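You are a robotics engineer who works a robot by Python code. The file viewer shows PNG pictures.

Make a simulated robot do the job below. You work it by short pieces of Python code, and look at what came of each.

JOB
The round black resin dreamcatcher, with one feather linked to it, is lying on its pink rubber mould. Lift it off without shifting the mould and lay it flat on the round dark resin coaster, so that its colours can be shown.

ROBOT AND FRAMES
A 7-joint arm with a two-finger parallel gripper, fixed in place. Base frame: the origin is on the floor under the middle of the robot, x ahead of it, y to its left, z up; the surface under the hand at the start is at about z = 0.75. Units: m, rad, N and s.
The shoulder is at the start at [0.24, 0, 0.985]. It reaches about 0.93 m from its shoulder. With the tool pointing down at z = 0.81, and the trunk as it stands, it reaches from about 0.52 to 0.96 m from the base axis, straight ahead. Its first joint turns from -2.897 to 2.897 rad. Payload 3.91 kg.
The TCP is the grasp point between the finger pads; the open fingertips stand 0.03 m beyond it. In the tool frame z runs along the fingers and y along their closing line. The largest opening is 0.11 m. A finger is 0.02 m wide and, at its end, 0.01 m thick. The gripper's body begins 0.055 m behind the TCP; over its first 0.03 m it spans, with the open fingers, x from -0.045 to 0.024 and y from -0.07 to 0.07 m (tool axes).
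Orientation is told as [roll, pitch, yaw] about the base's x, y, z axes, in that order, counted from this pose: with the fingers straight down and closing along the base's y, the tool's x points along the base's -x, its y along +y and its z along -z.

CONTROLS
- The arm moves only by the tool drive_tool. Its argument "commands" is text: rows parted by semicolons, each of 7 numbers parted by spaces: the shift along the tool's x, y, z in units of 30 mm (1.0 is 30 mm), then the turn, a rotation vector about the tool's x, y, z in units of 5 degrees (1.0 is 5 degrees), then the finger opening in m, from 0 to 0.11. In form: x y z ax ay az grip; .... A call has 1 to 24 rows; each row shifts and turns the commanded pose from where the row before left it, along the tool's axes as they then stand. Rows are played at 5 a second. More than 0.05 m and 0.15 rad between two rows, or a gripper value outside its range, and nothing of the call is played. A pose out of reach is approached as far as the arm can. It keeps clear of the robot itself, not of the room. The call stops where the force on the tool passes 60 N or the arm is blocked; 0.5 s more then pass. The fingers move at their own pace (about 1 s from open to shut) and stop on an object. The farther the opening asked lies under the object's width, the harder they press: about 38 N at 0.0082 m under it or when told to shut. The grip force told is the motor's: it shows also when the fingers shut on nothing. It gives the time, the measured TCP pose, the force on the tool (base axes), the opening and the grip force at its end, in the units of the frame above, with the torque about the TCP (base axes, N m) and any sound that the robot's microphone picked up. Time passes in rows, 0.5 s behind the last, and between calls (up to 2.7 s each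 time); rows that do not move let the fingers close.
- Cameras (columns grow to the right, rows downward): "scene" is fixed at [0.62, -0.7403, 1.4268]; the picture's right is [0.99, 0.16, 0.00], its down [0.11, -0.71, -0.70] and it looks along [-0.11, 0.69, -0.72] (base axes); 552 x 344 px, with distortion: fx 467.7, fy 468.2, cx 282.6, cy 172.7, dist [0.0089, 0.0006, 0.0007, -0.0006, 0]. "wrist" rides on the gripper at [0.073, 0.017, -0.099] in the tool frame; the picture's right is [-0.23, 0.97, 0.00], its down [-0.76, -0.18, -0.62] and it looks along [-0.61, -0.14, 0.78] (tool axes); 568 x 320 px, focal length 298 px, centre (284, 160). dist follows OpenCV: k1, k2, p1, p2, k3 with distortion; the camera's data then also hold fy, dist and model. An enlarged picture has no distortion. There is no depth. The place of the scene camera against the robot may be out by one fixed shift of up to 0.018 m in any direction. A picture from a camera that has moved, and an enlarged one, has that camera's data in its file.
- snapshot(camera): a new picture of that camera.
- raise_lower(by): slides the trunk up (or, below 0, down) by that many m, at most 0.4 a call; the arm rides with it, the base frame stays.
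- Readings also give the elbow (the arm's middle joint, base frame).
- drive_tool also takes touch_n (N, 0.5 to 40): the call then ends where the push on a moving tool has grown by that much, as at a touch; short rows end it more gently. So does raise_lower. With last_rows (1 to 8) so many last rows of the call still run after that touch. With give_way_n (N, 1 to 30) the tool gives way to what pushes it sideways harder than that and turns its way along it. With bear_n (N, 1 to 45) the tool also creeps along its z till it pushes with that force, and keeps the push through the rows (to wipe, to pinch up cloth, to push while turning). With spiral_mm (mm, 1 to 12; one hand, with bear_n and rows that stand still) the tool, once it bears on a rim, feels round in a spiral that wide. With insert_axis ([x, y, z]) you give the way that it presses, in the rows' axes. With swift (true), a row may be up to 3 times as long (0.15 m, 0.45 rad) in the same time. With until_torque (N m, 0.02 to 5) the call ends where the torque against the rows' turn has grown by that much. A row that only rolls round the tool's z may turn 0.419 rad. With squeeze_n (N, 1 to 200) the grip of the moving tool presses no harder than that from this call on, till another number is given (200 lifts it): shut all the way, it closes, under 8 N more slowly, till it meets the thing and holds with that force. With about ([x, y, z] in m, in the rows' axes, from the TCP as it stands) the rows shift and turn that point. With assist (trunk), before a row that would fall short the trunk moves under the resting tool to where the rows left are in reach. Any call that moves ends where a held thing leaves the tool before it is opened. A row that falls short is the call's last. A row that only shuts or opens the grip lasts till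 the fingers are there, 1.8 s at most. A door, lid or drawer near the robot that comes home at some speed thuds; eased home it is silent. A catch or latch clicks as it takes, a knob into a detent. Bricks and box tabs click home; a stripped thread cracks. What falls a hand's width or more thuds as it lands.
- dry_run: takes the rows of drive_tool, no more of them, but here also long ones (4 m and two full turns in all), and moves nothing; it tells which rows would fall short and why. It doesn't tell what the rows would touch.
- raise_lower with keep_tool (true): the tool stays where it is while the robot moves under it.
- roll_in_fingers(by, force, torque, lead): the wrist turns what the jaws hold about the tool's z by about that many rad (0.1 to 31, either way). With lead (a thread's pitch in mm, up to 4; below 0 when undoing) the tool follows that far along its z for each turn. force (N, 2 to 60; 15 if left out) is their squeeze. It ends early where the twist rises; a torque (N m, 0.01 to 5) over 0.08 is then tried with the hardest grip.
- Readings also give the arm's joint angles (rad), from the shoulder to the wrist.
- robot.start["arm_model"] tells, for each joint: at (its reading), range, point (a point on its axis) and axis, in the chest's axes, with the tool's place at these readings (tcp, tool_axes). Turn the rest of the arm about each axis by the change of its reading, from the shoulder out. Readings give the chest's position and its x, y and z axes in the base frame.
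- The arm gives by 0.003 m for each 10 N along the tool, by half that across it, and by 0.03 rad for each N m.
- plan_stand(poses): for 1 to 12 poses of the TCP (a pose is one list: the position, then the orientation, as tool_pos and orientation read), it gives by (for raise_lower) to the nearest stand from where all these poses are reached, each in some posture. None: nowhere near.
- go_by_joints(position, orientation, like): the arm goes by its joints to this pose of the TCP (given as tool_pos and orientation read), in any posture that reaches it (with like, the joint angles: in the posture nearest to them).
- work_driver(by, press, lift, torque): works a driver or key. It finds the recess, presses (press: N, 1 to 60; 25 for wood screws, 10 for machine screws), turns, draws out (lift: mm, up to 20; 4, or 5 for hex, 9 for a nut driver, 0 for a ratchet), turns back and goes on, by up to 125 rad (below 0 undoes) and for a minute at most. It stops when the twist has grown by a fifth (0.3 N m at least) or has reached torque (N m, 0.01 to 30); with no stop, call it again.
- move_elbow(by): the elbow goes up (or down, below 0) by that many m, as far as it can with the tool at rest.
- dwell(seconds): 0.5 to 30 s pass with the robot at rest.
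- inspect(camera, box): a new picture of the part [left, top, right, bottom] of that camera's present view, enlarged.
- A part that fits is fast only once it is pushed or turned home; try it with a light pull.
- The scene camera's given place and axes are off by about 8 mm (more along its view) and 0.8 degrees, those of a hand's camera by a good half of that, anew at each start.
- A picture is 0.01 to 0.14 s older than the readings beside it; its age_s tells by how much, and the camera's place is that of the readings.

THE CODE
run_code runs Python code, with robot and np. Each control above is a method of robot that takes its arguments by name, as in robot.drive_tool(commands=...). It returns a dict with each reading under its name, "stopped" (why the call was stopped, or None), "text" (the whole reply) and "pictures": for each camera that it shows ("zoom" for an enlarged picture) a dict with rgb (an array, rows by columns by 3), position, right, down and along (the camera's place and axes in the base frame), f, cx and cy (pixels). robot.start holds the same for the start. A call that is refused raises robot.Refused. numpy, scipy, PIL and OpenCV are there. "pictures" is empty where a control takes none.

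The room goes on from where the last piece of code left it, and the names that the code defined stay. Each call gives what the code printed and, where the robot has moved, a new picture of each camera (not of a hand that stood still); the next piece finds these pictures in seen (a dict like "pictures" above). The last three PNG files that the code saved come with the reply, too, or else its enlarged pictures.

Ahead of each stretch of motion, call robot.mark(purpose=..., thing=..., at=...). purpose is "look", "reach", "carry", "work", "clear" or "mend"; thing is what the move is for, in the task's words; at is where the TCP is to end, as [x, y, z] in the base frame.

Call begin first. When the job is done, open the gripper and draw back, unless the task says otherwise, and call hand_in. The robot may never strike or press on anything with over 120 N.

Request:
begin()

```text
The code runs in /workdir/runs/start0.
time: 0.0
tool_pos: [0.353, -0.428, 0.9482]
orientation: [0.001, 0.0, 0.001]
force: [-0.2, 0.1, -0.2]
moment: [0.02, 0.01, 0.01]
gripper_width: 0.1101
grip_force: 0.1
joint angles: [0.417, 1.555, 1.11, 1.908, -1.717, -2.011, -2.353]
elbow: [0.557, -0.1725, 0.9949]
trunk travel left (down, up): [-0.5, 0.182]
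chest position: [0.1405, -0.0003, 0.9862]
chest axes: [[1.0, 0.0, 0.0], [0.0, 1.0, 0.0], [0.0, 0.0, 1.0]]
at 0 s; pictures: scene, wrist
```

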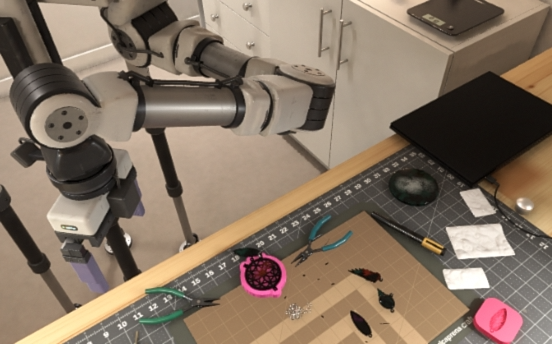

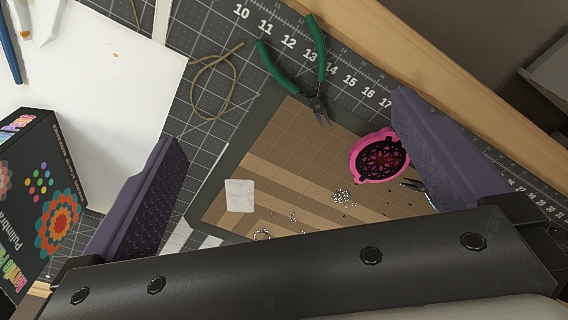

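```python
import numpy as np
from PIL import Image
print(robot.start.keys())
for k,v in robot.start['pictures'].items():
    print(k,{a:b for a,b in v.items() if a!='rgb'})
print(robot.start['arm_model'])
r=robot.inspect(camera='scene',box=[220,235,310,305]); z1=r['pictures']['zoom']; Image.fromarray(z1['rgb']).save('a.png'); print({a:b for a,b in z1.items() if a!='rgb'}, z1['rgb'].shape)
r=robot.inspect(camera='scene',box=[370,150,460,220]); z2=r['pictures']['zoom']; Image.fromarray(z2['rgb']).save('b.png')
r=robot.inspect(camera='wrist',box=[335,115,425,195]); z3=r['pictures']['zoom']; Image.fromarray(z3['rgb']).save('c.png')
```

```text
dict_keys(['stopped', 'text', 'time', 'tool_pos', 'orientation', 'force', 'moment', 'gripper_width', 'grip_force', 'joint angles', 'elbow', 'trunk travel left (down, up)', 'chest position', 'chest axes', 'pictures', 'arm_model'])
scene {'position': array([ 0.62  , -0.7403,  1.4268]), 'right': array([0.9874, 0.1581, 0.    ]), 'down': array([ 0.1134, -0.7082, -0.6968]), 'along': array([-0.1102,  0.688 , -0.7173]), 'f': 467.7, 'cx': 282.6, 'cy': 172.7, 'fy': 468.2, 'dist': array([ 0.0089,  0.0006,  0.0007, -0.0006,  0.    ]), 'model': 'radial', 'age_s': 0.054}
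wrist {'position': array([ 0.2786, -0.4117,  1.0466]), 'right': array([2.290e-01, 9.734e-01, 8.000e-04]), 'down': array([ 0.7607, -0.1794,  0.6239]), 'along': array([ 0.6075, -0.1423, -0.7815]), 'f': 297.6, 'cx': 284.0, 'cy': 160.0, 'age_s': 0.025}
{'at': [0.41661, 1.55561, 1.10951, 1.9073, -1.71793, -2.0101, -2.3534], 'range': [[-2.86234, 2.86234], [-1.15192, 2.16421], [-2.56563, 2.56563], [0.03491, 2.56563], [-2.86234, 2.86234], [-2.00713, 2.00713], [-3.00197, 3.00197]], 'point': [[0.1, 0.0, 0.1], [0.1, 0.0, 0.0], [0.1988, -0.0437, -0.0016], [0.4166, -0.1746, 0.0102], [0.3694, -0.2716, 0.0639], [0.2132, -0.4288, 0.168], [0.2132, -0.4288, 0.098]], 'axis': [[0.0, 0.0, -1.0], [-0.4046, -0.9145, 0.0], [0.9144, -0.4046, -0.0152], [-0.1926, -0.4016, -0.8953], [-0.638, -0.642, 0.4252], [-0.7093, 0.7049, 0.0001], [0.0, 0.0001, -1.0]], 'slides': [False, False, False, False, False, False, False], 'tcp': [0.2132, -0.4288, -0.037], 'tool_axes': [[-1.0, -0.0002, 0.0], [-0.0002, 1.0, 0.0001], [0.0, 0.0001, -1.0]]}
{'position': array([ 0.62  , -0.7403,  1.4268]), 'right': array([0.9874, 0.1581, 0.    ]), 'down': array([ 0.1134, -0.7082, -0.6968]), 'along': array([-0.1102,  0.688 , -0.7173]), 'f': 2324.1, 'cx': 363.3, 'cy': -309.2, 'age_s': 0.054} (347, 552, 3)
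at 0 s; pictures: a.png, b.png, c.png
```

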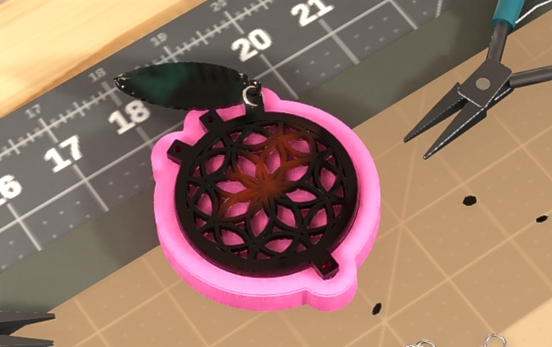

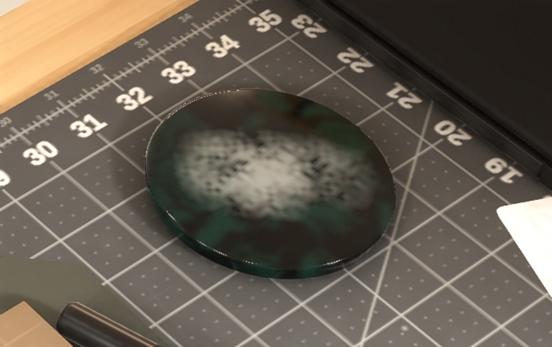

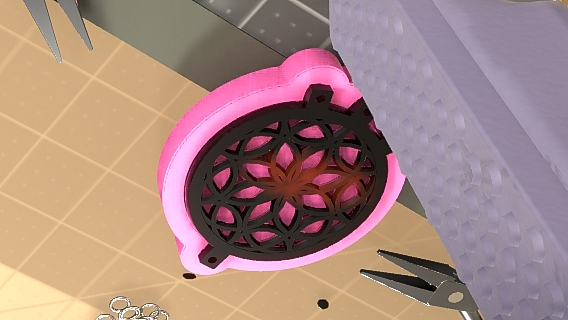

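```python
r=robot.inspect(camera='scene',box=[235,243,290,302]); z4=r['pictures']['zoom']; print({a:b for a,b in z4.items() if a!='rgb'}, z4['rgb'].shape)
Image.fromarray(z4['rgb']).resize((z4['rgb'].shape[1]*2,z4['rgb'].shape[0]*2),Image.LANCZOS).save('a.png')
r=robot.inspect(camera='wrist',box=[345,122,412,188]); z5=r['pictures']['zoom']; print({a:b for a,b in z5.items() if a!='rgb'}, z5['rgb'].shape)
Image.fromarray(z5['rgb']).resize((z5['rgb'].shape[1]*2,z5['rgb'].shape[0]*2),Image.LANCZOS).save('b.png')
s0=robot.start['pictures']['scene']
Image.fromarray(s0['rgb']).resize((552*2,344*2),Image.LANCZOS).save('c.png')
```

```text
{'position': array([ 0.62  , -0.7403,  1.4268]), 'right': array([0.9874, 0.1581, 0.    ]), 'down': array([ 0.1134, -0.7082, -0.6968]), 'along': array([-0.1102,  0.688 , -0.7173]), 'f': 2754.6, 'cx': 394.2, 'cy': -413.3, 'age_s': 0.054} (347, 552, 3)
{'position': array([ 0.2786, -0.4117,  1.0466]), 'right': array([2.290e-01, 9.734e-01, 8.000e-04]), 'down': array([ 0.7607, -0.1794,  0.6239]), 'along': array([ 0.6075, -0.1423, -0.7815]), 'f': 1442.9, 'cx': -174.2, 'cy': 184.2, 'age_s': 0.025} (320, 568, 3)
at 0 s; pictures: a.png, b.png, c.png
```

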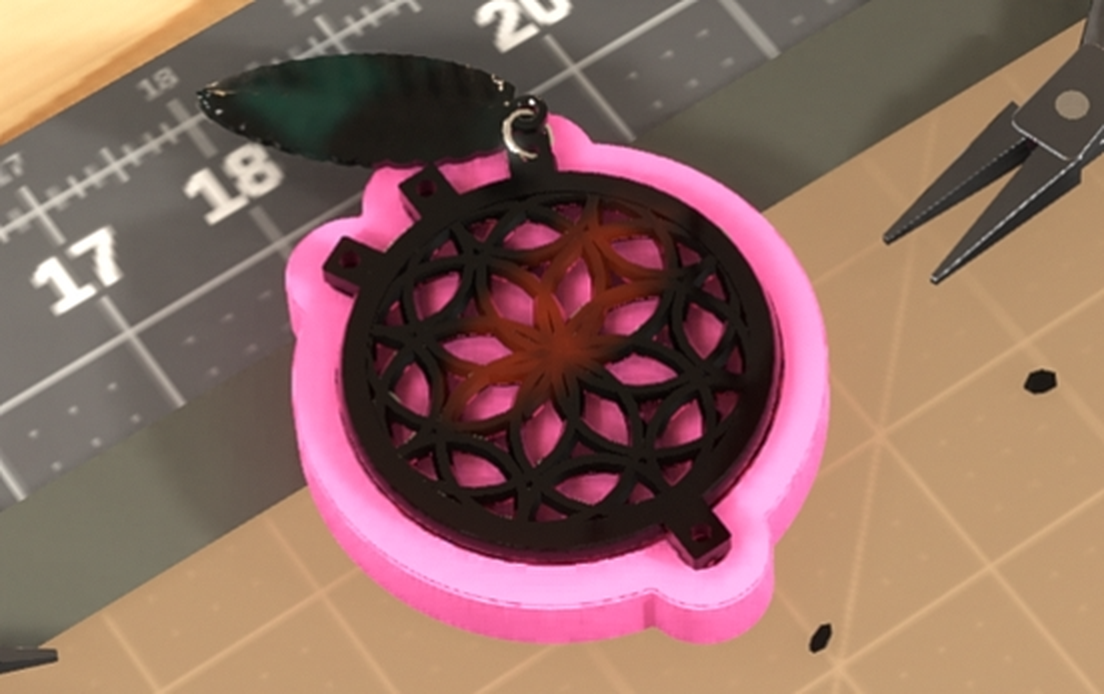

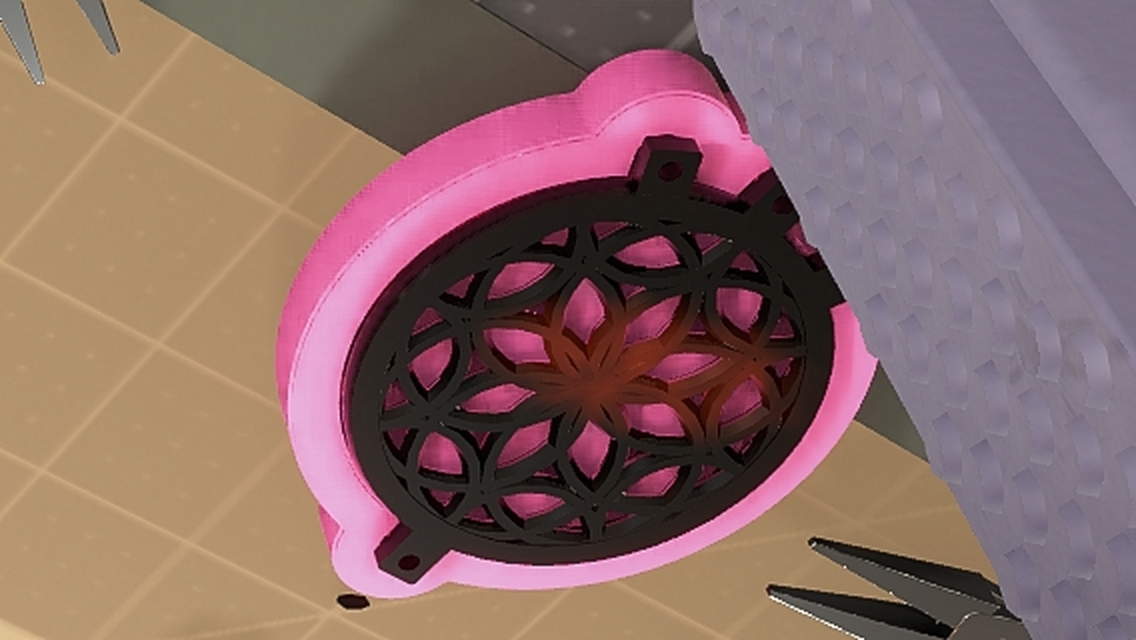

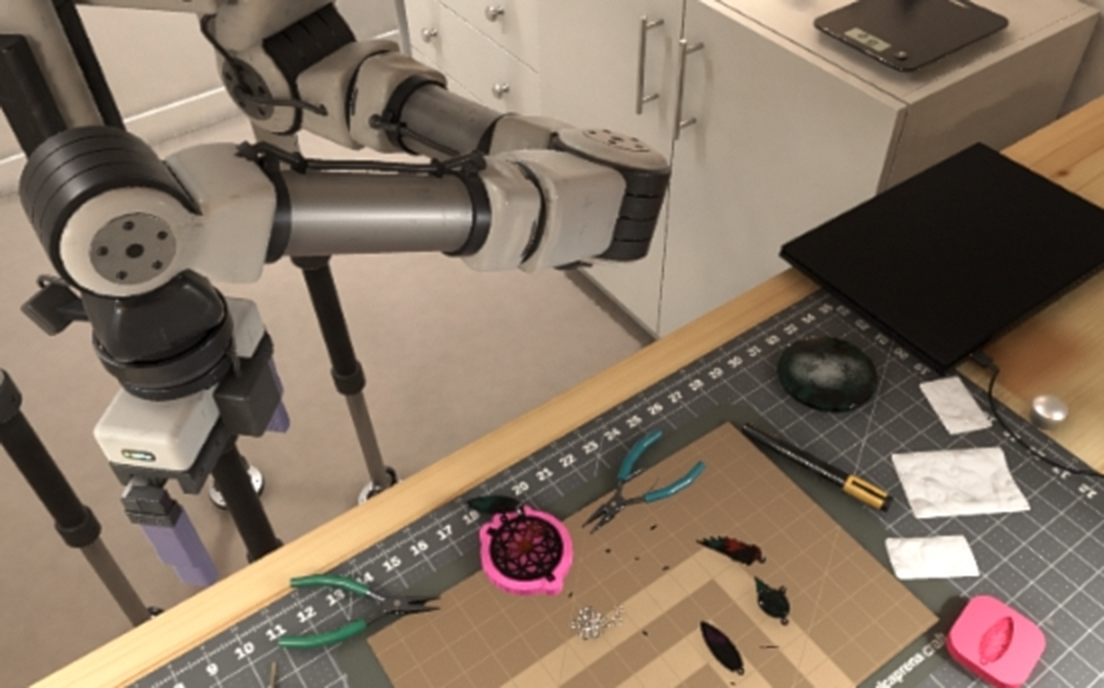

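```python
def ray(c,u,v,s=1):
    if s!=1: u=(u+0.5)/s-0.5; v=(v+0.5)/s-0.5
    d=np.array(c['along'])+np.array(c['right'])*(u-c['cx'])/c['f']+np.array(c['down'])*(v-c['cy'])/c.get('fy',c['f'])
    return np.array(c['position']),d/np.linalg.norm(d)
def onz(c,u,v,z,s=1):
    p,d=ray(c,u,v,s); return p+d*(z-p[2])/d[2]
def tri(*rays):
    A=np.zeros((3,3));b=np.zeros(3)
    for p,d in rays:
        M=np.eye(3)-np.outer(d,d);A+=M;b+=M@p
    x=np.linalg.solve(A,b)
    return x,[np.linalg.norm(np.cross(x-p,d)) for p,d in rays]
def proj(c,P,s=1):
    q=np.array(P)-np.array(c['position'])
    z=q@np.array(c['along'])
    u=c['cx']+c['f']*(q@np.array(c['right']))/z; v=c['cy']+c.get('fy',c['f'])*(q@np.array(c['down']))/z
    return np.stack([(u+0.5)*s-0.5,(v+0.5)*s-0.5],-1)
np.set_printoptions(precision=4,suppress=True)
pairs={'top':((699,533),(408,562)),'left':((349,260),(670,171)),'cen':((560,352),(595,385)),'dot':((820,637),(353,601)),'p1':((886,241),(811,542)),'p2':((934,281),(769,591))}
for k,(a,b) in pairs.items():
    print(k,tri(ray(z4,*a,2),ray(z5,*b,2)), onz(z4,*a,0.765,2), onz(z5,*b,0.765,2))
for n,p in {'L':(343,355),'R':(779,365),'far':(560,170),'near':(560,550),'ftip':(198,97),'fring':(528,110),'mid':(426,188),'ring':(530,150)}.items(): print(n,onz(z4,*p,0.765,2))
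for p in [(146,165),(396,195),(245,89),(295,265),(271,177)]: print(onz(z2,*p,0.758))
```

```text
top (array([ 0.5465, -0.3706,  0.7744]), [np.float64(0.004581606998615262), np.float64(0.004581606998615252)]) [ 0.5468 -0.3602  0.765 ] [ 0.5521 -0.3734  0.765 ]
left (array([ 0.4917, -0.3368,  0.7746]), [np.float64(0.004742247464552892), np.float64(0.004742247464553028)]) [ 0.4909 -0.3254  0.765 ] [ 0.496  -0.3388  0.765 ]
cen (array([ 0.5231, -0.3459,  0.7735]), [np.float64(0.004745127602399808), np.float64(0.004745127602399749)]) [ 0.523  -0.3354  0.765 ] [ 0.5272 -0.3484  0.765 ]
dot (array([ 0.5637, -0.3766,  0.7625]), [np.float64(0.004679430901262065), np.float64(0.004679430901262231)]) [ 0.5654 -0.373   0.765 ] [ 0.5576 -0.381   0.765 ]
p1 (array([ 0.564 , -0.3168,  0.7657]), [np.float64(0.005150991441562835), np.float64(0.005150991441562763)]) [ 0.565  -0.3104  0.765 ] [ 0.5607 -0.3216  0.765 ]
p2 (array([ 0.5716, -0.3222,  0.7658]), [np.float64(0.005092472044157454), np.float64(0.005092472044157621)]) [ 0.5726 -0.3159  0.765 ] [ 0.5685 -0.327   0.765 ]
L [ 0.4934 -0.3407  0.765 ]
R [ 0.5533 -0.3327  0.765 ]
far [ 0.5174 -0.306   0.765 ]
near [ 0.5288 -0.3657  0.765 ]
ftip [ 0.4636 -0.302   0.765 ]
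fring [ 0.511  -0.2967  0.765 ]
mid [ 0.4992 -0.312   0.765 ]
ring [ 0.5125 -0.3034  0.765 ]
[ 0.7262 -0.0945  0.758 ]
[ 0.8222 -0.0953  0.758 ]
[ 0.7659 -0.0455  0.758 ]
[ 0.782  -0.1378  0.758 ]
[ 0.7746 -0.0933  0.758 ]
at 0 s; pictures: none, as the robot has not moved
```

```python
import cv2
from scipy.spatial.transform import Rotation as Ro
R0=np.array([[-1,0,0],[0,1,0],[0,0,-1.]])
def Rof(o): return Ro.from_euler('xyz',o).as_matrix()@R0
def mosaic(cam,S=3,region=None):
    W,H=(568,320) if cam=='wrist' else (552,344)
    f0,cx0,cy0=(297.6,284,160) if cam=='wrist' else (467.7,282.6,172.7)
    l,t,r_,b=region or (0,0,W,H)
    out=np.zeros((int((b-t)*S),int((r_-l)*S),3),np.uint8)
    F=f0*S;CX=(cx0-l)*S;CY=(cy0-t)*S
    tw,th=W/S,H/S
    nx=max(1,int(np.ceil((r_-l)/(tw*0.9))));ny=max(1,int(np.ceil((b-t)/(th*0.9))))
    for i in range(nx):
        for j in range(ny):
            cxm=l+(i+.5)*(r_-l)/nx; cym=t+(j+.5)*(b-t)/ny
            x0=min(max(cxm-tw/2,0),W-tw);y0=min(max(cym-th/2,0),H-th)
            rr=robot.inspect(camera=cam,box=[int(round(x0)),int(round(y0)),int(round(x0+tw)),int(round(y0+th))]);z=rr['pictures']['zoom']
            k=F/z['f']
            M=np.array([[k,0,CX-k*z['cx']+0.5*k-0.5],[0,k,CY-k*z['cy']+0.5*k-0.5]])
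            w=cv2.warpAffine(z['rgb'],M,out.shape[1::-1],flags=cv2.INTER_CUBIC,borderMode=cv2.BORDER_REPLICATE)
            m=cv2.warpAffine(np.full(z['rgb'].shape[:2],255,np.uint8),M,out.shape[1::-1],flags=cv2.INTER_NEAREST)>0
            out[m]=w[m]
    d={a:z[a] for a in ('position','right','down','along')}
    d.update(rgb=out,f=F,cx=CX-0.5,cy=CY-0.5)
    return d
W0=mosaic('wrist',3); Image.fromarray(W0['rgb']).save('a.png')
S0=mosaic('scene',3); Image.fromarray(S0['rgb']).save('b.png')
st=robot.start
W0['tp']=np.array(st['tool_pos']);W0['R']=Rof(st['orientation'])
def rows_from(poses,p,R):
    out=[]
    for (q,Q,g) in poses:
        d=R.T@(np.array(q)-p)/0.03; w=Ro.from_matrix(R.T@Q).as_rotvec()/np.radians(5)
        out.append(' '.join('%.4f'%x for x in list(d)+list(w)+[g])); p=np.array(q);R=Q
    return '; '.join(out)
def ease(n):
    t=np.arange(1,n+1)/n; return 0.5-0.5*np.cos(np.pi*t)
def line(p,R,q,Q,g0,g1,n):
    w=Ro.from_matrix(R.T@Q).as_rotvec()
    return [(p+(np.array(q)-p)*s,R@Ro.from_rotvec(w*s).as_matrix(),g0+(g1-g0)*s) for s in ease(n)]
p=np.array(st['tool_pos']);R=Rof(st['orientation'])
yaw=np.radians(-45)
ps=line(p,R,[0.524,-0.346,0.865],Rof([0,0,yaw]),0.11,0.072,12)
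print(robot.dry_run(commands=rows_from(ps+[([0.524,-0.346,0.80],Rof([0,0,yaw]),0.07),([0.524,-0.346,0.90],Rof([0,0,yaw]),0.07),([0.775,-0.1,0.90],Rof([0,0,yaw]),0.07),([0.775,-0.1,0.79],Rof([0,0,yaw]),0.07)],p,R))['text'])
```

```text
every row is in reach
at 0 s; pictures: scene, wrist, a.png, b.png
```

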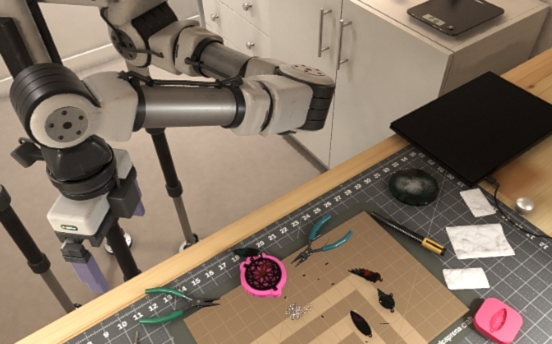

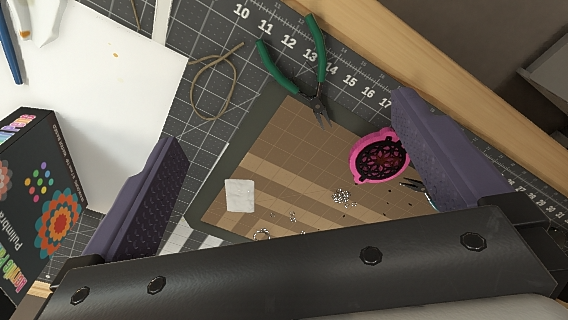

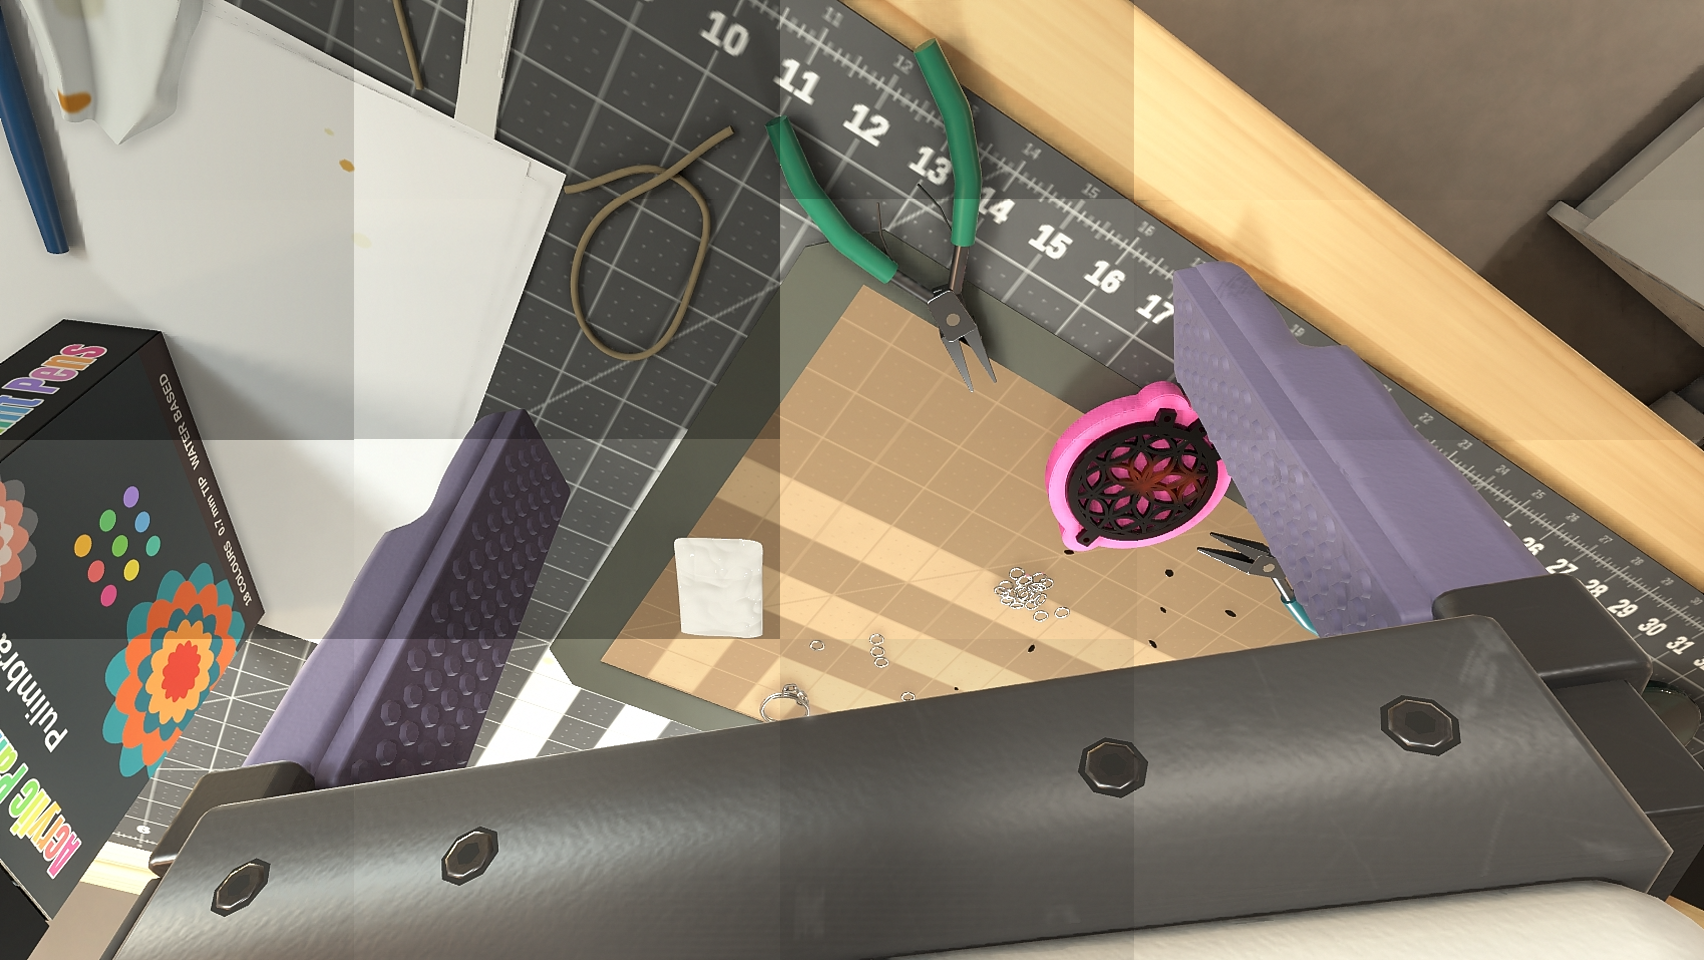

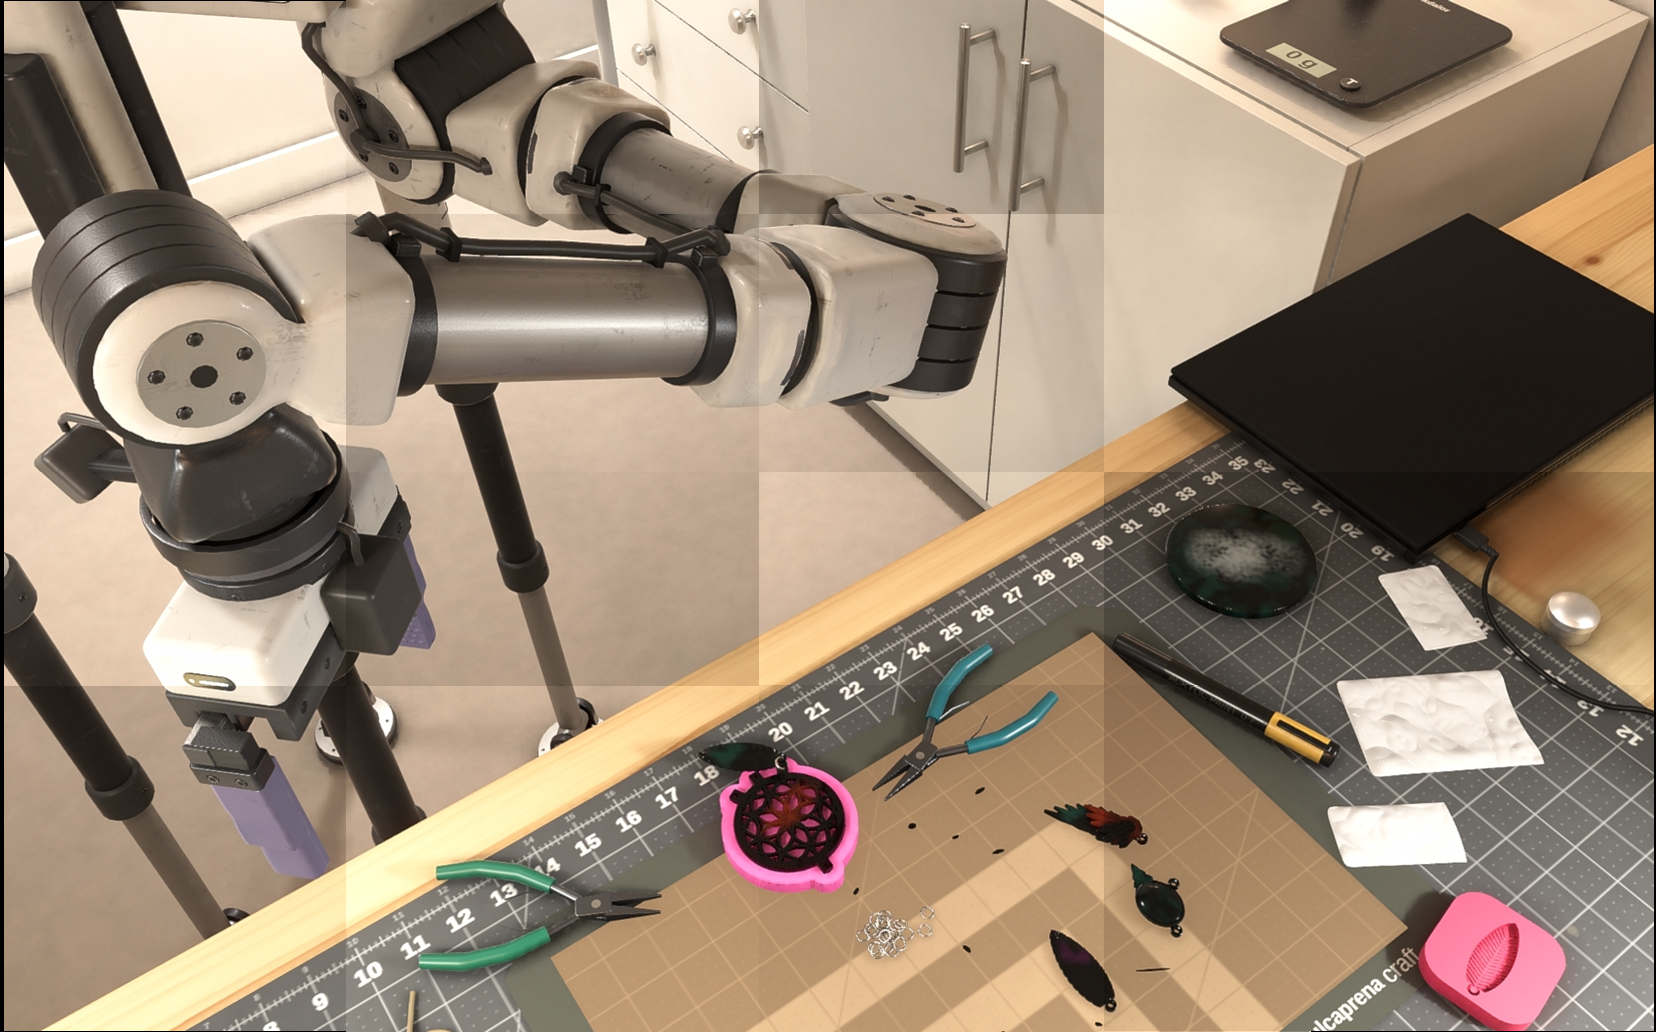

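```python
tgt=[0.524,-0.347,0.85]
robot.mark(purpose='reach',thing='black resin dreamcatcher',at=tgt)
ps=line(p,R,tgt,Rof([0,0,yaw]),0.11,0.072,12)
r=robot.drive_tool(commands=rows_from(ps,p,R)); print(r['text'])
def grab(r,S=3):
    w=mosaic('wrist',S); w['tp']=np.array(r['tool_pos']); w['R']=Rof(r['orientation']); w['g']=r['gripper_width']; return w
r=robot.snapshot(camera='wrist'); print(r['text'])
last=r
```

```text
time: 3.0
tool_pos: [0.525, -0.3462, 0.8482]
orientation: [-0.005, -0.001, -0.786]
force: [-0.4, 0.0, 0.5]
moment: [0.01, -0.02, 0.03]
gripper_width: 0.0709
grip_force: 0.0
joint angles: [-0.105, 1.607, 1.412, 1.981, -1.67, -1.698, -1.1]
elbow: [0.6022, 0.0043, 1.0042]
joints allow a turn about the tool's z of: [4.014, -1.92]
trunk travel left (down, up): [-0.5, 0.182]
chest position: [0.1405, -0.0002, 0.9861]
chest axes: [[1.0, 0.0, 0.0], [0.0, 1.0, -0.0001], [0.0, 0.0001, 1.0]]
taken
at 3 s; pictures: scene, wrist
```

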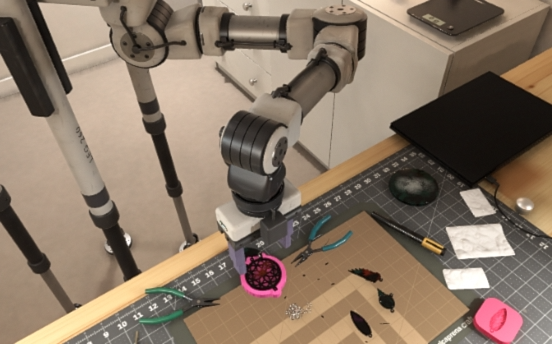

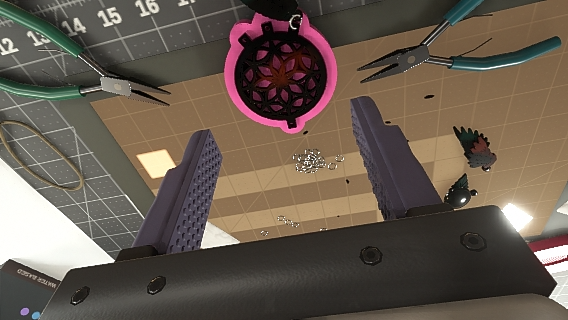

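```python
cur={'tool_pos':[0.525, -0.3462, 0.8482],'orientation':[-0.005,-0.001,-0.786],'gripper_width':0.0709}
W1=grab(cur); Image.fromarray(W1['rgb']).save('a.png'); print({a:b for a,b in W1.items() if a!='rgb'})
def zoom(cam,box,fn,s=2):
    z=robot.inspect(camera=cam,box=box)['pictures']['zoom']
    Image.fromarray(z['rgb']).resize((z['rgb'].shape[1]*s,z['rgb'].shape[0]*s),Image.LANCZOS).save(fn); return z
W1z=mosaic('wrist',6,(205,0,355,145)); Image.fromarray(W1z['rgb']).save('b.png')
S1z=mosaic('scene',6,(205,195,320,310)); Image.fromarray(S1z['rgb']).resize((1380,1380),Image.LANCZOS).save('c.png')
```

```text
{'position': array([ 0.484 , -0.2817,  0.9479]), 'right': array([ 0.8505,  0.526 , -0.0013]), 'down': array([ 0.4114, -0.6638,  0.6245]), 'along': array([ 0.3276, -0.5318, -0.781 ]), 'f': 892.8000000000001, 'cx': 851.5, 'cy': 479.5, 'tp': array([ 0.525 , -0.3462,  0.8482]), 'R': array([[-0.7067,  0.7075, -0.0028],
       [ 0.7075,  0.7067, -0.0042],
       [-0.001 , -0.005 , -1.    ]]), 'g': 0.0709}
at 3 s; pictures: a.png, b.png, c.png
```

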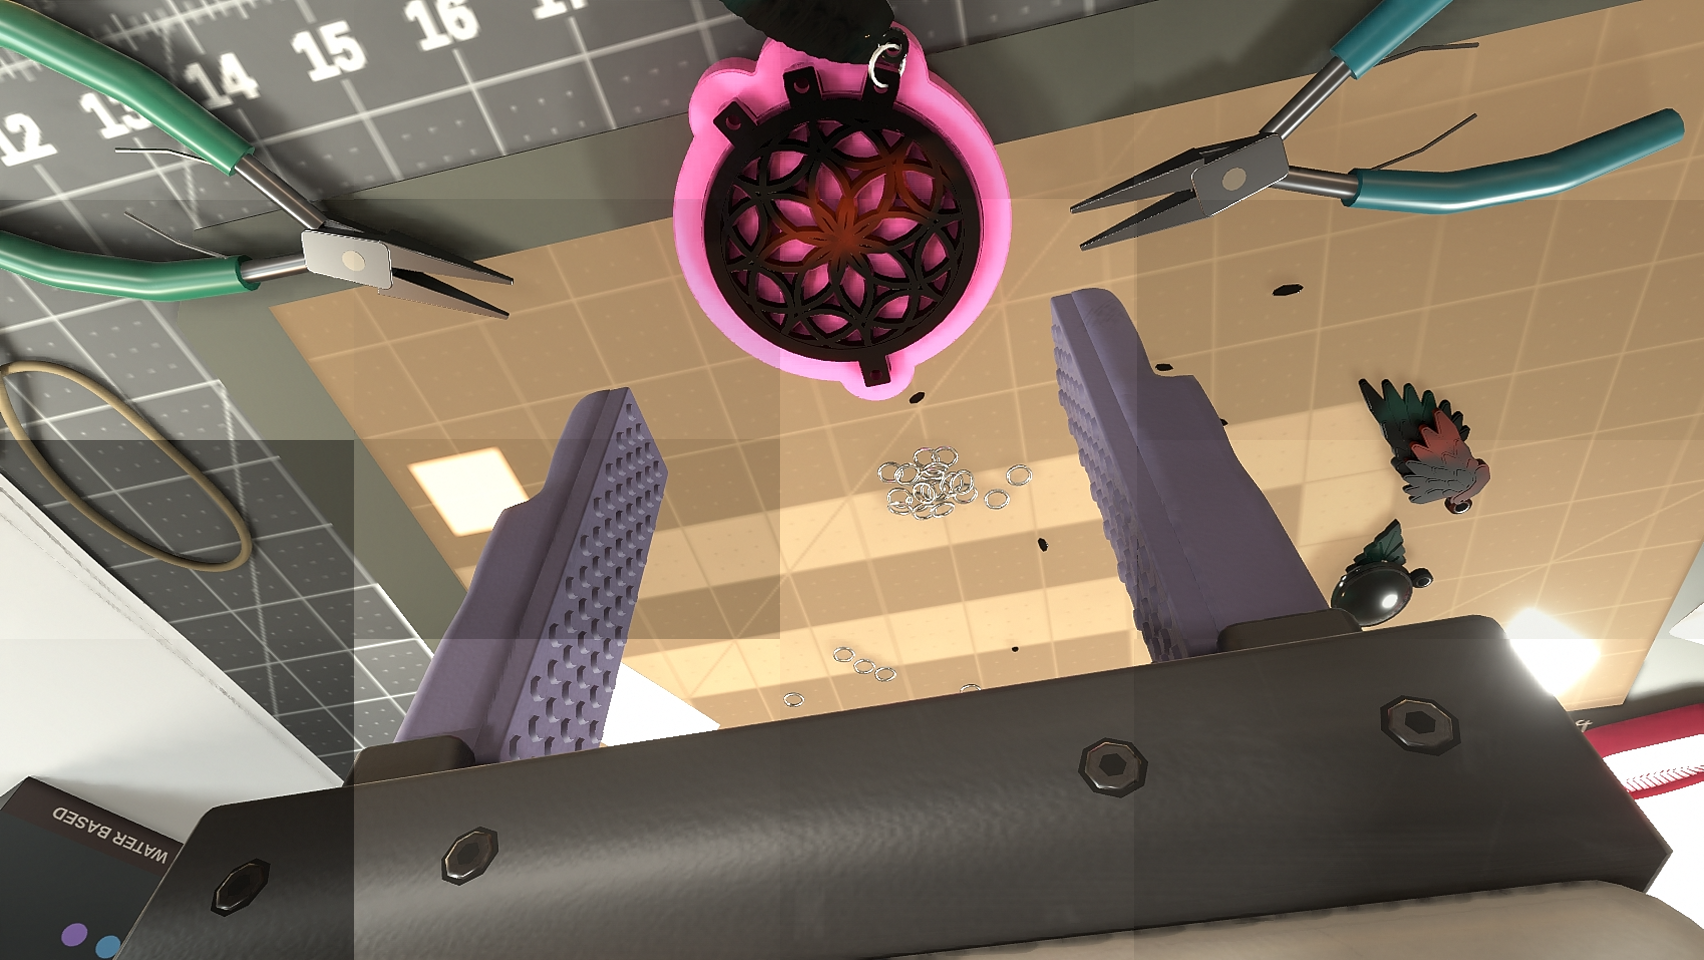

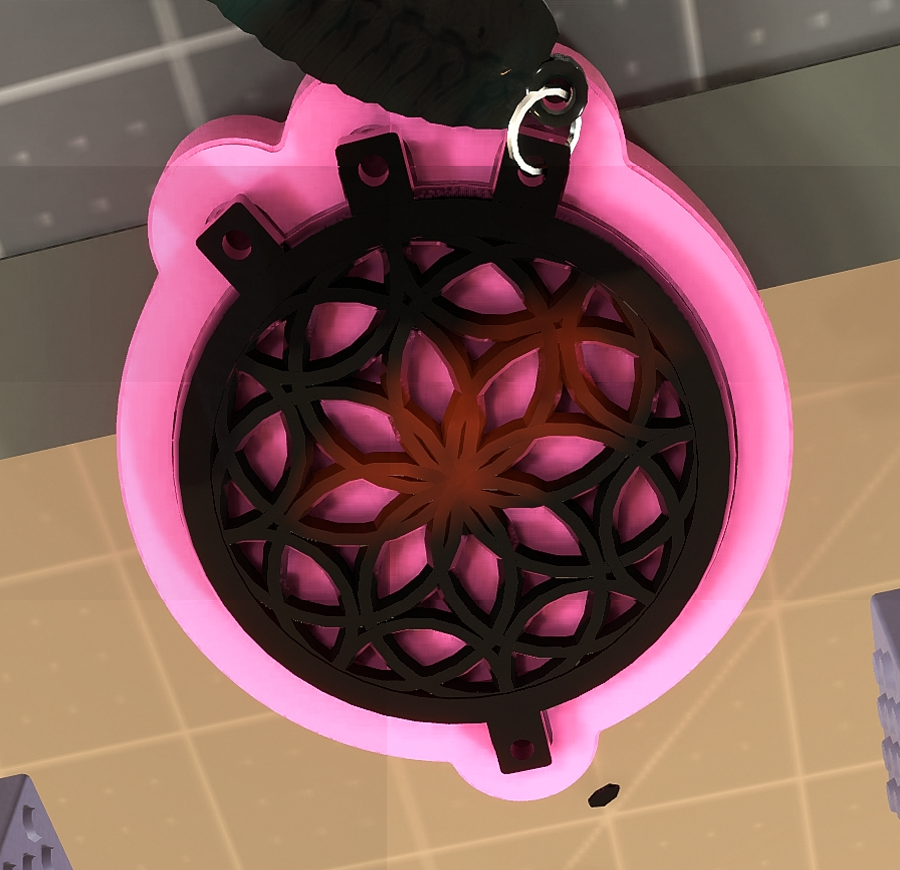

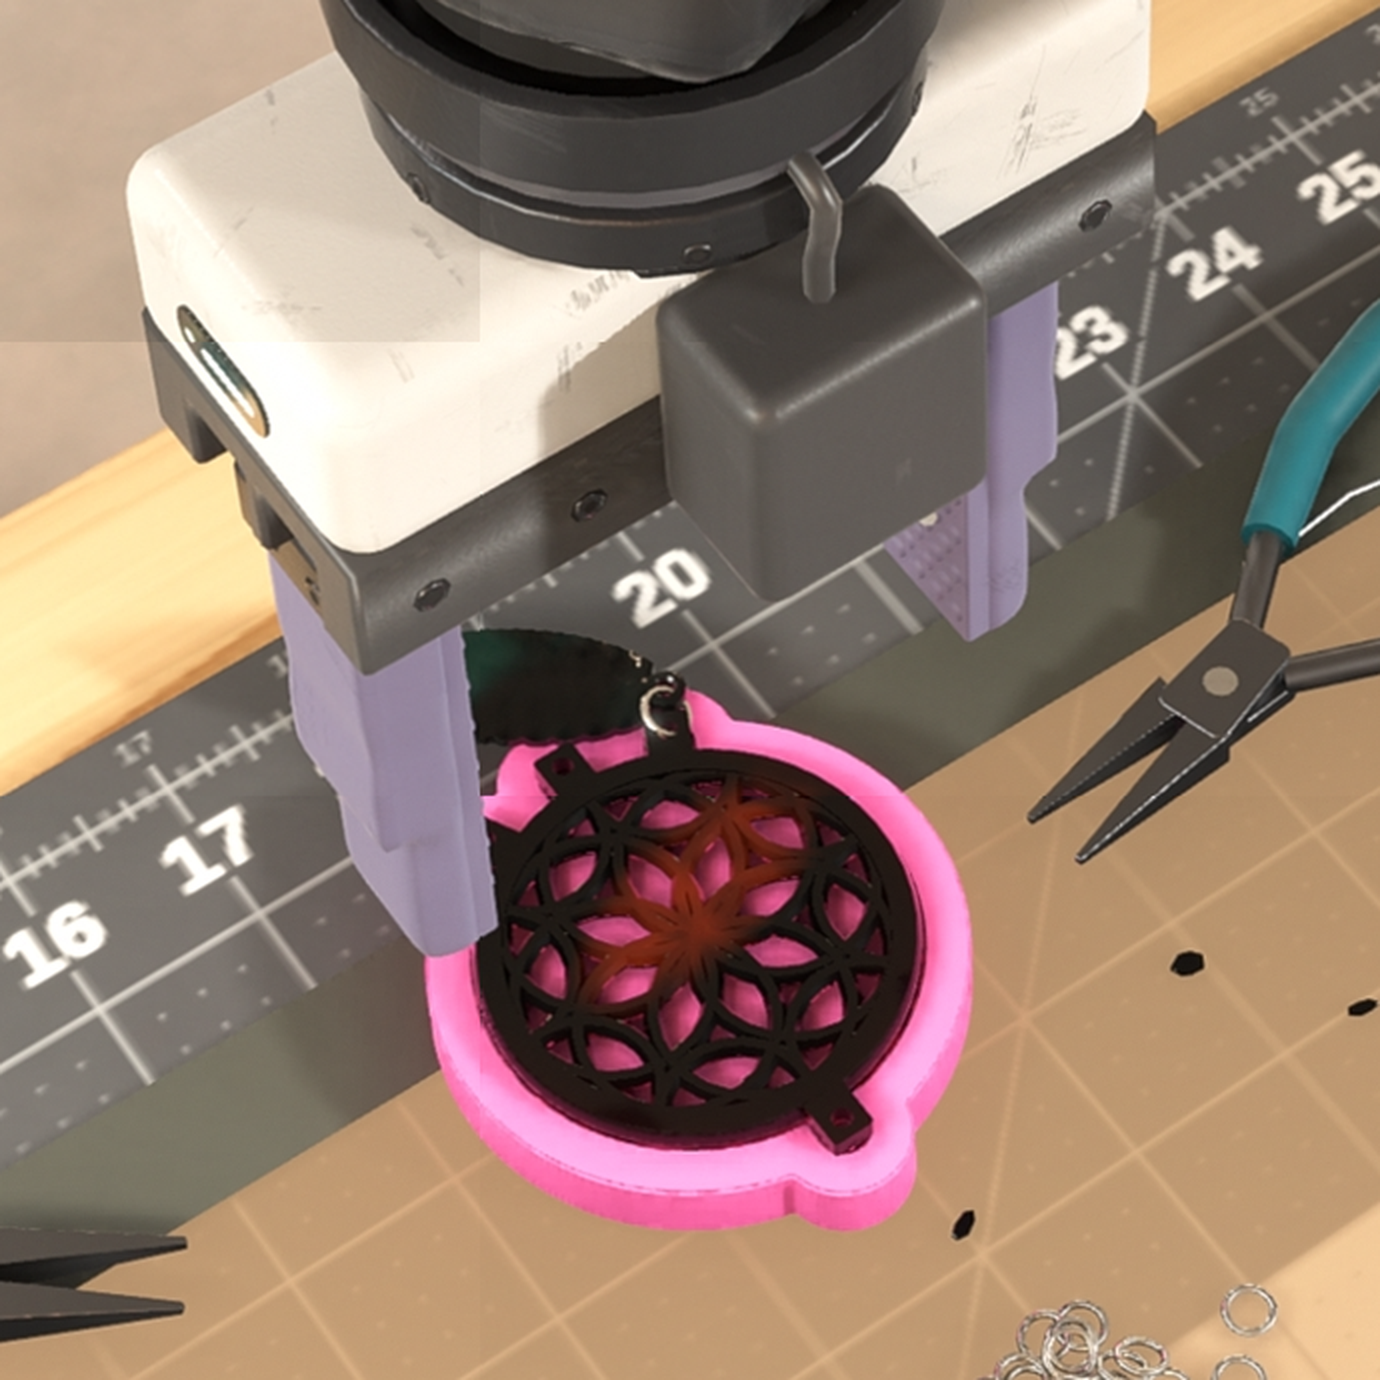

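```python
from scipy.optimize import least_squares
for c in (z5,): c['tp']=W0['tp'];c['R']=W0['R']
W0['g']=0.1101
for k in ('tp','R','g'): W1z[k]=W1[k]
obs={'top':[(z4,699,533,2),(z5,408,562,2),(W1z,522,749,1)],
'left':[(z4,349,260,2),(z5,670,171,2),(W1z,237,244,1)],
'mid':[(z4,426,188,2),(W1z,373,171,1)],
'cen':[(z4,560,352,2),(z5,595,385,2),(W1z,457,484,1)],
'dot':[(z4,820,637,2),(z5,353,601,2),(W1z,604,795,1)],
'dot2':[(z4,1040,381,2),(W0,1169,573,1),(W1,1163,367,1)],
'dot3':[(S0,980,791,1),(W0,1230,613,1),(W1,1288,290,1)],
'dot4':[(S0,966,949,1),(W0,1031,648,1),(W1,1043,544,1)],
'p1':[(z4,886,241,2),(z5,811,542,2),(W1,1071,210,1)],
'p2':[(z4,934,281,2),(z5,769,591,2),(W1,1081,247,1)],
'gp':[(S0,595,903,1),(W0,953,320,1),(W1,353,260,1)],
'tp':[(z4,1072,104,2),(W0,1268,567,1),(W1,1233,179,1)],
'mc':[(S0,551,958,1),(W0,864,285,1),(W1,270,308,1)],
'r1':[(W0,817,645,1),(W1,793,699,1)],
'r2':[(W0,1062,612,1),(W1,1018,475,1),(S0,927,912,1)]}
# finger corners: cam,u,v,s,pose,sx,sy
fobs=[(W0,526,409,1,W0,1,-1),(W0,570,490,1,W0,-1,-1),(W0,1174,270,1,W0,1,1),(W1,628,387,1,W1,1,-1),(W1,668,472,1,W1,-1,-1),(W1,1052,296,1,W1,1,1),(S1z,970,641,2,W1,-1,1),(S1z,497,930,2,W1,-1,-1)]
def corr(c,x):
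    d=dict(c)
    if 'R' in c:
        dR=Ro.from_rotvec(c['R']@x[3:6]).as_matrix(); d['position']=c['position']+c['R']@x[0:3]
    else:
        dR=Ro.from_rotvec(x[9:12]).as_matrix(); d['position']=c['position']+x[6:9]
    for k in('right','down','along'): d[k]=dR@c[k]
    return d
def ba(verbose=True):
    names=list(obs)
    def res(x):
        o=[x[0:3]/0.004,x[3:6]/0.007,x[6:9]/0.01,x[9:12]/0.012,x[12:15]/np.array([0.001,0.0007,0.0007])]
        for i,n in enumerate(names):
            P=x[15+3*i:18+3*i]
            for c,u,v,s in obs[n]:
                cc=corr(c,x); dist=np.linalg.norm(P-cc['position'])
                o.append((proj(cc,P,s)-[u,v])/(s*c['f'])*dist/0.0004)
        for c,u,v,s,w,sx,sy in fobs:
            P=w['tp']+w['R']@np.array([sx*(0.01+x[12]),sy*(w['g']/2+x[13]),0.03+x[14]])
            cc=corr(c,x); dist=np.linalg.norm(P-cc['position'])
            o.append((proj(cc,P,s)-[u,v])/(s*c['f'])*dist/0.0004)
        return np.concatenate(o)
    x0=np.concatenate([np.zeros(15)]+[tri(*[ray(*a) for a in obs[n]])[0] for n in names])
    sol=least_squares(res,x0,x_scale=0.001); x=sol.x
    sd=np.sqrt(np.diag(np.linalg.inv(sol.jac.T@sol.jac)))
    pts={n:x[15+3*i:18+3*i] for i,n in enumerate(names)}
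    if verbose:
        print('cal',x[:15],'rms',np.sqrt(np.mean(sol.fun**2)),'max',np.abs(sol.fun).max()); print(sol.fun[-2*len(fobs):])
        for i,n in enumerate(names): print(n,pts[n],sd[15+3*i:18+3*i])
    return x[:15],pts
X,pts=ba()
zt=np.mean([pts[k][2] for k in('top','left','mid')])
c=corr(W1z,X)
edge=[(181,480),(196,560),(240,635),(310,692),(400,721),(460,723),(570,692),(650,635),(705,560),(728,480)]
E=np.array([onz(c,u,v,zt)[:2] for u,v in edge])
def circ(E):
    s=least_squares(lambda a:np.linalg.norm(E-a[:2],axis=1)-a[2],[*E.mean(0),0.03],x_scale=0.001); return s.x,np.abs(s.fun).max()
print(zt,circ(E)); d=pts['mid']-pts['top']; print(np.degrees(np.arctan2(d[1],d[0])))
```

```text
cal [ 0.0071  0.0007  0.0038 -0.0154 -0.0189 -0.0019 -0.0004 -0.0014 -0.0173
  0.0089 -0.0065  0.0151 -0.0008 -0.0005 -0.0002] rms 3.6692506607620596 max 23.25508020659561
[-2.391   1.1105 -1.4235  0.912   3.5907  0.0052  1.2586 -0.9142  0.7802
 -1.8206 -0.4328 -0.6148 -1.7106  4.3402  0.2527 -2.5099]
top [ 0.547  -0.3678  0.7694] [0.0003 0.0003 0.001 ]
left [ 0.4923 -0.334   0.7684] [0.0004 0.0004 0.001 ]
mid [ 0.5001 -0.3212  0.769 ] [0.0004 0.0004 0.0011]
cen [ 0.5233 -0.3436  0.7688] [0.0003 0.0003 0.001 ]
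dot [ 0.564  -0.3739  0.7582] [0.0003 0.0004 0.001 ]
dot2 [ 0.5924 -0.3316  0.7648] [0.0005 0.0003 0.0011]
dot3 [ 0.6203 -0.3037  0.7605] [0.0006 0.0004 0.0012]
dot4 [ 0.6241 -0.3969  0.7592] [0.0005 0.0004 0.001 ]
p1 [ 0.5629 -0.3146  0.7632] [0.0004 0.0004 0.0011]
p2 [ 0.5704 -0.32    0.7634] [0.0004 0.0004 0.0011]
gp [ 0.4355 -0.4061  0.7612] [0.0005 0.0004 0.0009]
tp [ 0.5848 -0.2912  0.7681] [0.0005 0.0004 0.0012]
mc [ 0.4197 -0.4348  0.7522] [0.0005 0.0005 0.0009]
r1 [ 0.5984 -0.4984  0.7573] [0.0006 0.0006 0.001 ]
r2 [ 0.602  -0.3801  0.7592] [0.0004 0.0004 0.001 ]
0.7689354688932868 (array([ 0.5228, -0.3446,  0.0285]), np.float64(0.000590325351732212))
135.21741304552202
at 3 s; pictures: none, as the robot has not moved
```

```python
for n in obs: print(n, np.array(tri(*[ray(corr(a[0],X),*a[1:]) for a in obs[n]])[1])*1000, np.array(tri(*[ray(*a) for a in obs[n]])[1])*1000)
print(proj(W0,onz(z5,408,562,0.77,2)),proj(W0,onz(z5,353,601,0.77,2)),proj(S0,onz(z4,820,637,0.77,2)),proj(S1z,onz(z4,820,637,0.77,2),2),proj(W1,onz(W1z,604,795,0.77)))
```

```text
top [0.0671 0.7512 0.7785] [4.8225 4.3662 0.7179]
left [0.3131 0.1779 0.1644] [4.8329 4.6993 0.7269]
mid [0.0848 0.0848] [1.5003 1.5003]
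cen [0.196  0.2037 0.2716] [5.0608 4.5121 0.7861]
dot [0.3856 0.7008 0.8629] [5.1289 4.289  1.1787]
dot2 [ 4.9385  6.629  10.7341] [3.8489 9.94   9.9981]
dot3 [0.764  1.2219 1.8365] [6.8581 3.721  3.374 ]
dot4 [0.3706 1.1344 1.3218] [5.1831 3.62   2.1506]
p1 [0.5087 0.6128 1.0038] [6.1228 4.3604 1.9947]
p2 [0.5276 0.7821 1.1906] [6.0989 4.2591 2.1165]
gp [0.271  0.1256 0.2545] [3.5055 3.8954 1.7688]
tp [0.8655 0.7837 1.525 ] [7.0239 4.2263 2.9999]
mc [0.4063 0.423  0.2851] [3.1671 3.5789 1.7885]
r1 [0.7899 0.7899] [0.9243 0.9243]
r2 [0.9515 1.3893 0.6101] [3.7668 2.179  5.4788]
[1085.3193  539.3284] [1068.3058  551.3935] [855.1676 890.3003] [ 962.1702 1222.7013] [916.6743 397.3055]
at 3 s; pictures: none, as the robot has not moved
```

```python
obs['dot2']=obs['dot2'][:2]
obs['dot5']=[(S0,955,837,1),(W0,1163,610,1),(W1,1163,367,1)]
X,pts=ba()
zt=np.mean([pts[k][2] for k in('top','left','mid')])
c=corr(W1z,X)
E=np.array([onz(c,u,v,zt)[:2] for u,v in edge])
C,e=circ(E); print(zt,C,e); d=pts['mid']-pts['top']; print(np.degrees(np.arctan2(d[1],d[0])))
def overlay(c,curves,fn,s=2,gam=0.6):
    im=(255*(c['rgb']/255.)**gam).astype(np.uint8); im=cv2.resize(im,None,fx=s,fy=s,interpolation=cv2.INTER_CUBIC)
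    for P,col in curves:
        for q in proj(corr(c,X),P,s): cv2.circle(im,(int(round(q[0])),int(round(q[1]))),1,col,-1)
    Image.fromarray(im).save(fn)
def ring(cx,cy,r,z,n=72):
    a=np.linspace(0,2*np.pi,n,endpoint=False); return np.c_[cx+r*np.cos(a),cy+r*np.sin(a),np.full(n,z)]
cur_=[(ring(*C,zt),(0,255,0)),(ring(*C,zt-0.004),(0,255,255)),(ring(C[0],C[1],0.036,zt-0.004),(0,0,255))]
overlay(z4,cur_,'a.png',3);overlay(z5,cur_,'b.png',3);overlay(W1z,cur_,'c.png',1)
```

```text
cal [ 0.0076  0.003  -0.0023 -0.0074  0.0013  0.0024  0.0025 -0.0019  0.0037
 -0.0098  0.0047 -0.0006 -0.0005  0.001   0.0001] rms 0.4717339964398922 max 1.8991804315699836
[-0.9073  0.7211 -0.0405  0.995   1.3356  0.4763  0.6076 -0.7416  0.123
 -1.2256 -0.8254 -0.4656 -0.6399  0.8265  0.4973 -0.4901]
top [ 0.5465 -0.3684  0.7649] [0.0003 0.0003 0.001 ]
left [ 0.4904 -0.3333  0.7646] [0.0004 0.0004 0.001 ]
mid [ 0.4987 -0.3201  0.7648] [0.0004 0.0004 0.0012]
cen [ 0.5224 -0.3433  0.7644] [0.0003 0.0003 0.001 ]
dot [ 0.5639 -0.3747  0.7529] [0.0003 0.0004 0.001 ]
dot2 [ 0.5884 -0.3307  0.7532] [0.0005 0.0005 0.0012]
dot3 [ 0.6239 -0.3023  0.7524] [0.0006 0.0004 0.0013]
dot4 [ 0.6257 -0.3986  0.7528] [0.0004 0.0004 0.0011]
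p1 [ 0.5639 -0.3136  0.7566] [0.0004 0.0004 0.0012]
p2 [ 0.5716 -0.3191  0.7568] [0.0004 0.0004 0.0012]
gp [ 0.4311 -0.4068  0.7604] [0.0005 0.0004 0.0009]
tp [ 0.5874 -0.2892  0.7606] [0.0005 0.0004 0.0013]
mc [ 0.4145 -0.436   0.7519] [0.0005 0.0005 0.0009]
r1 [ 0.5979 -0.5017  0.7528] [0.0006 0.0006 0.0011]
r2 [ 0.6031 -0.3813  0.753 ] [0.0004 0.0004 0.0011]
dot5 [ 0.613  -0.3341  0.753 ] [0.0005 0.0004 0.0012]
0.7647710836640303 [ 0.522  -0.3443  0.0299] 0.0006653137141879283
134.7255732791874
at 3 s; pictures: a.png, b.png, c.png
```

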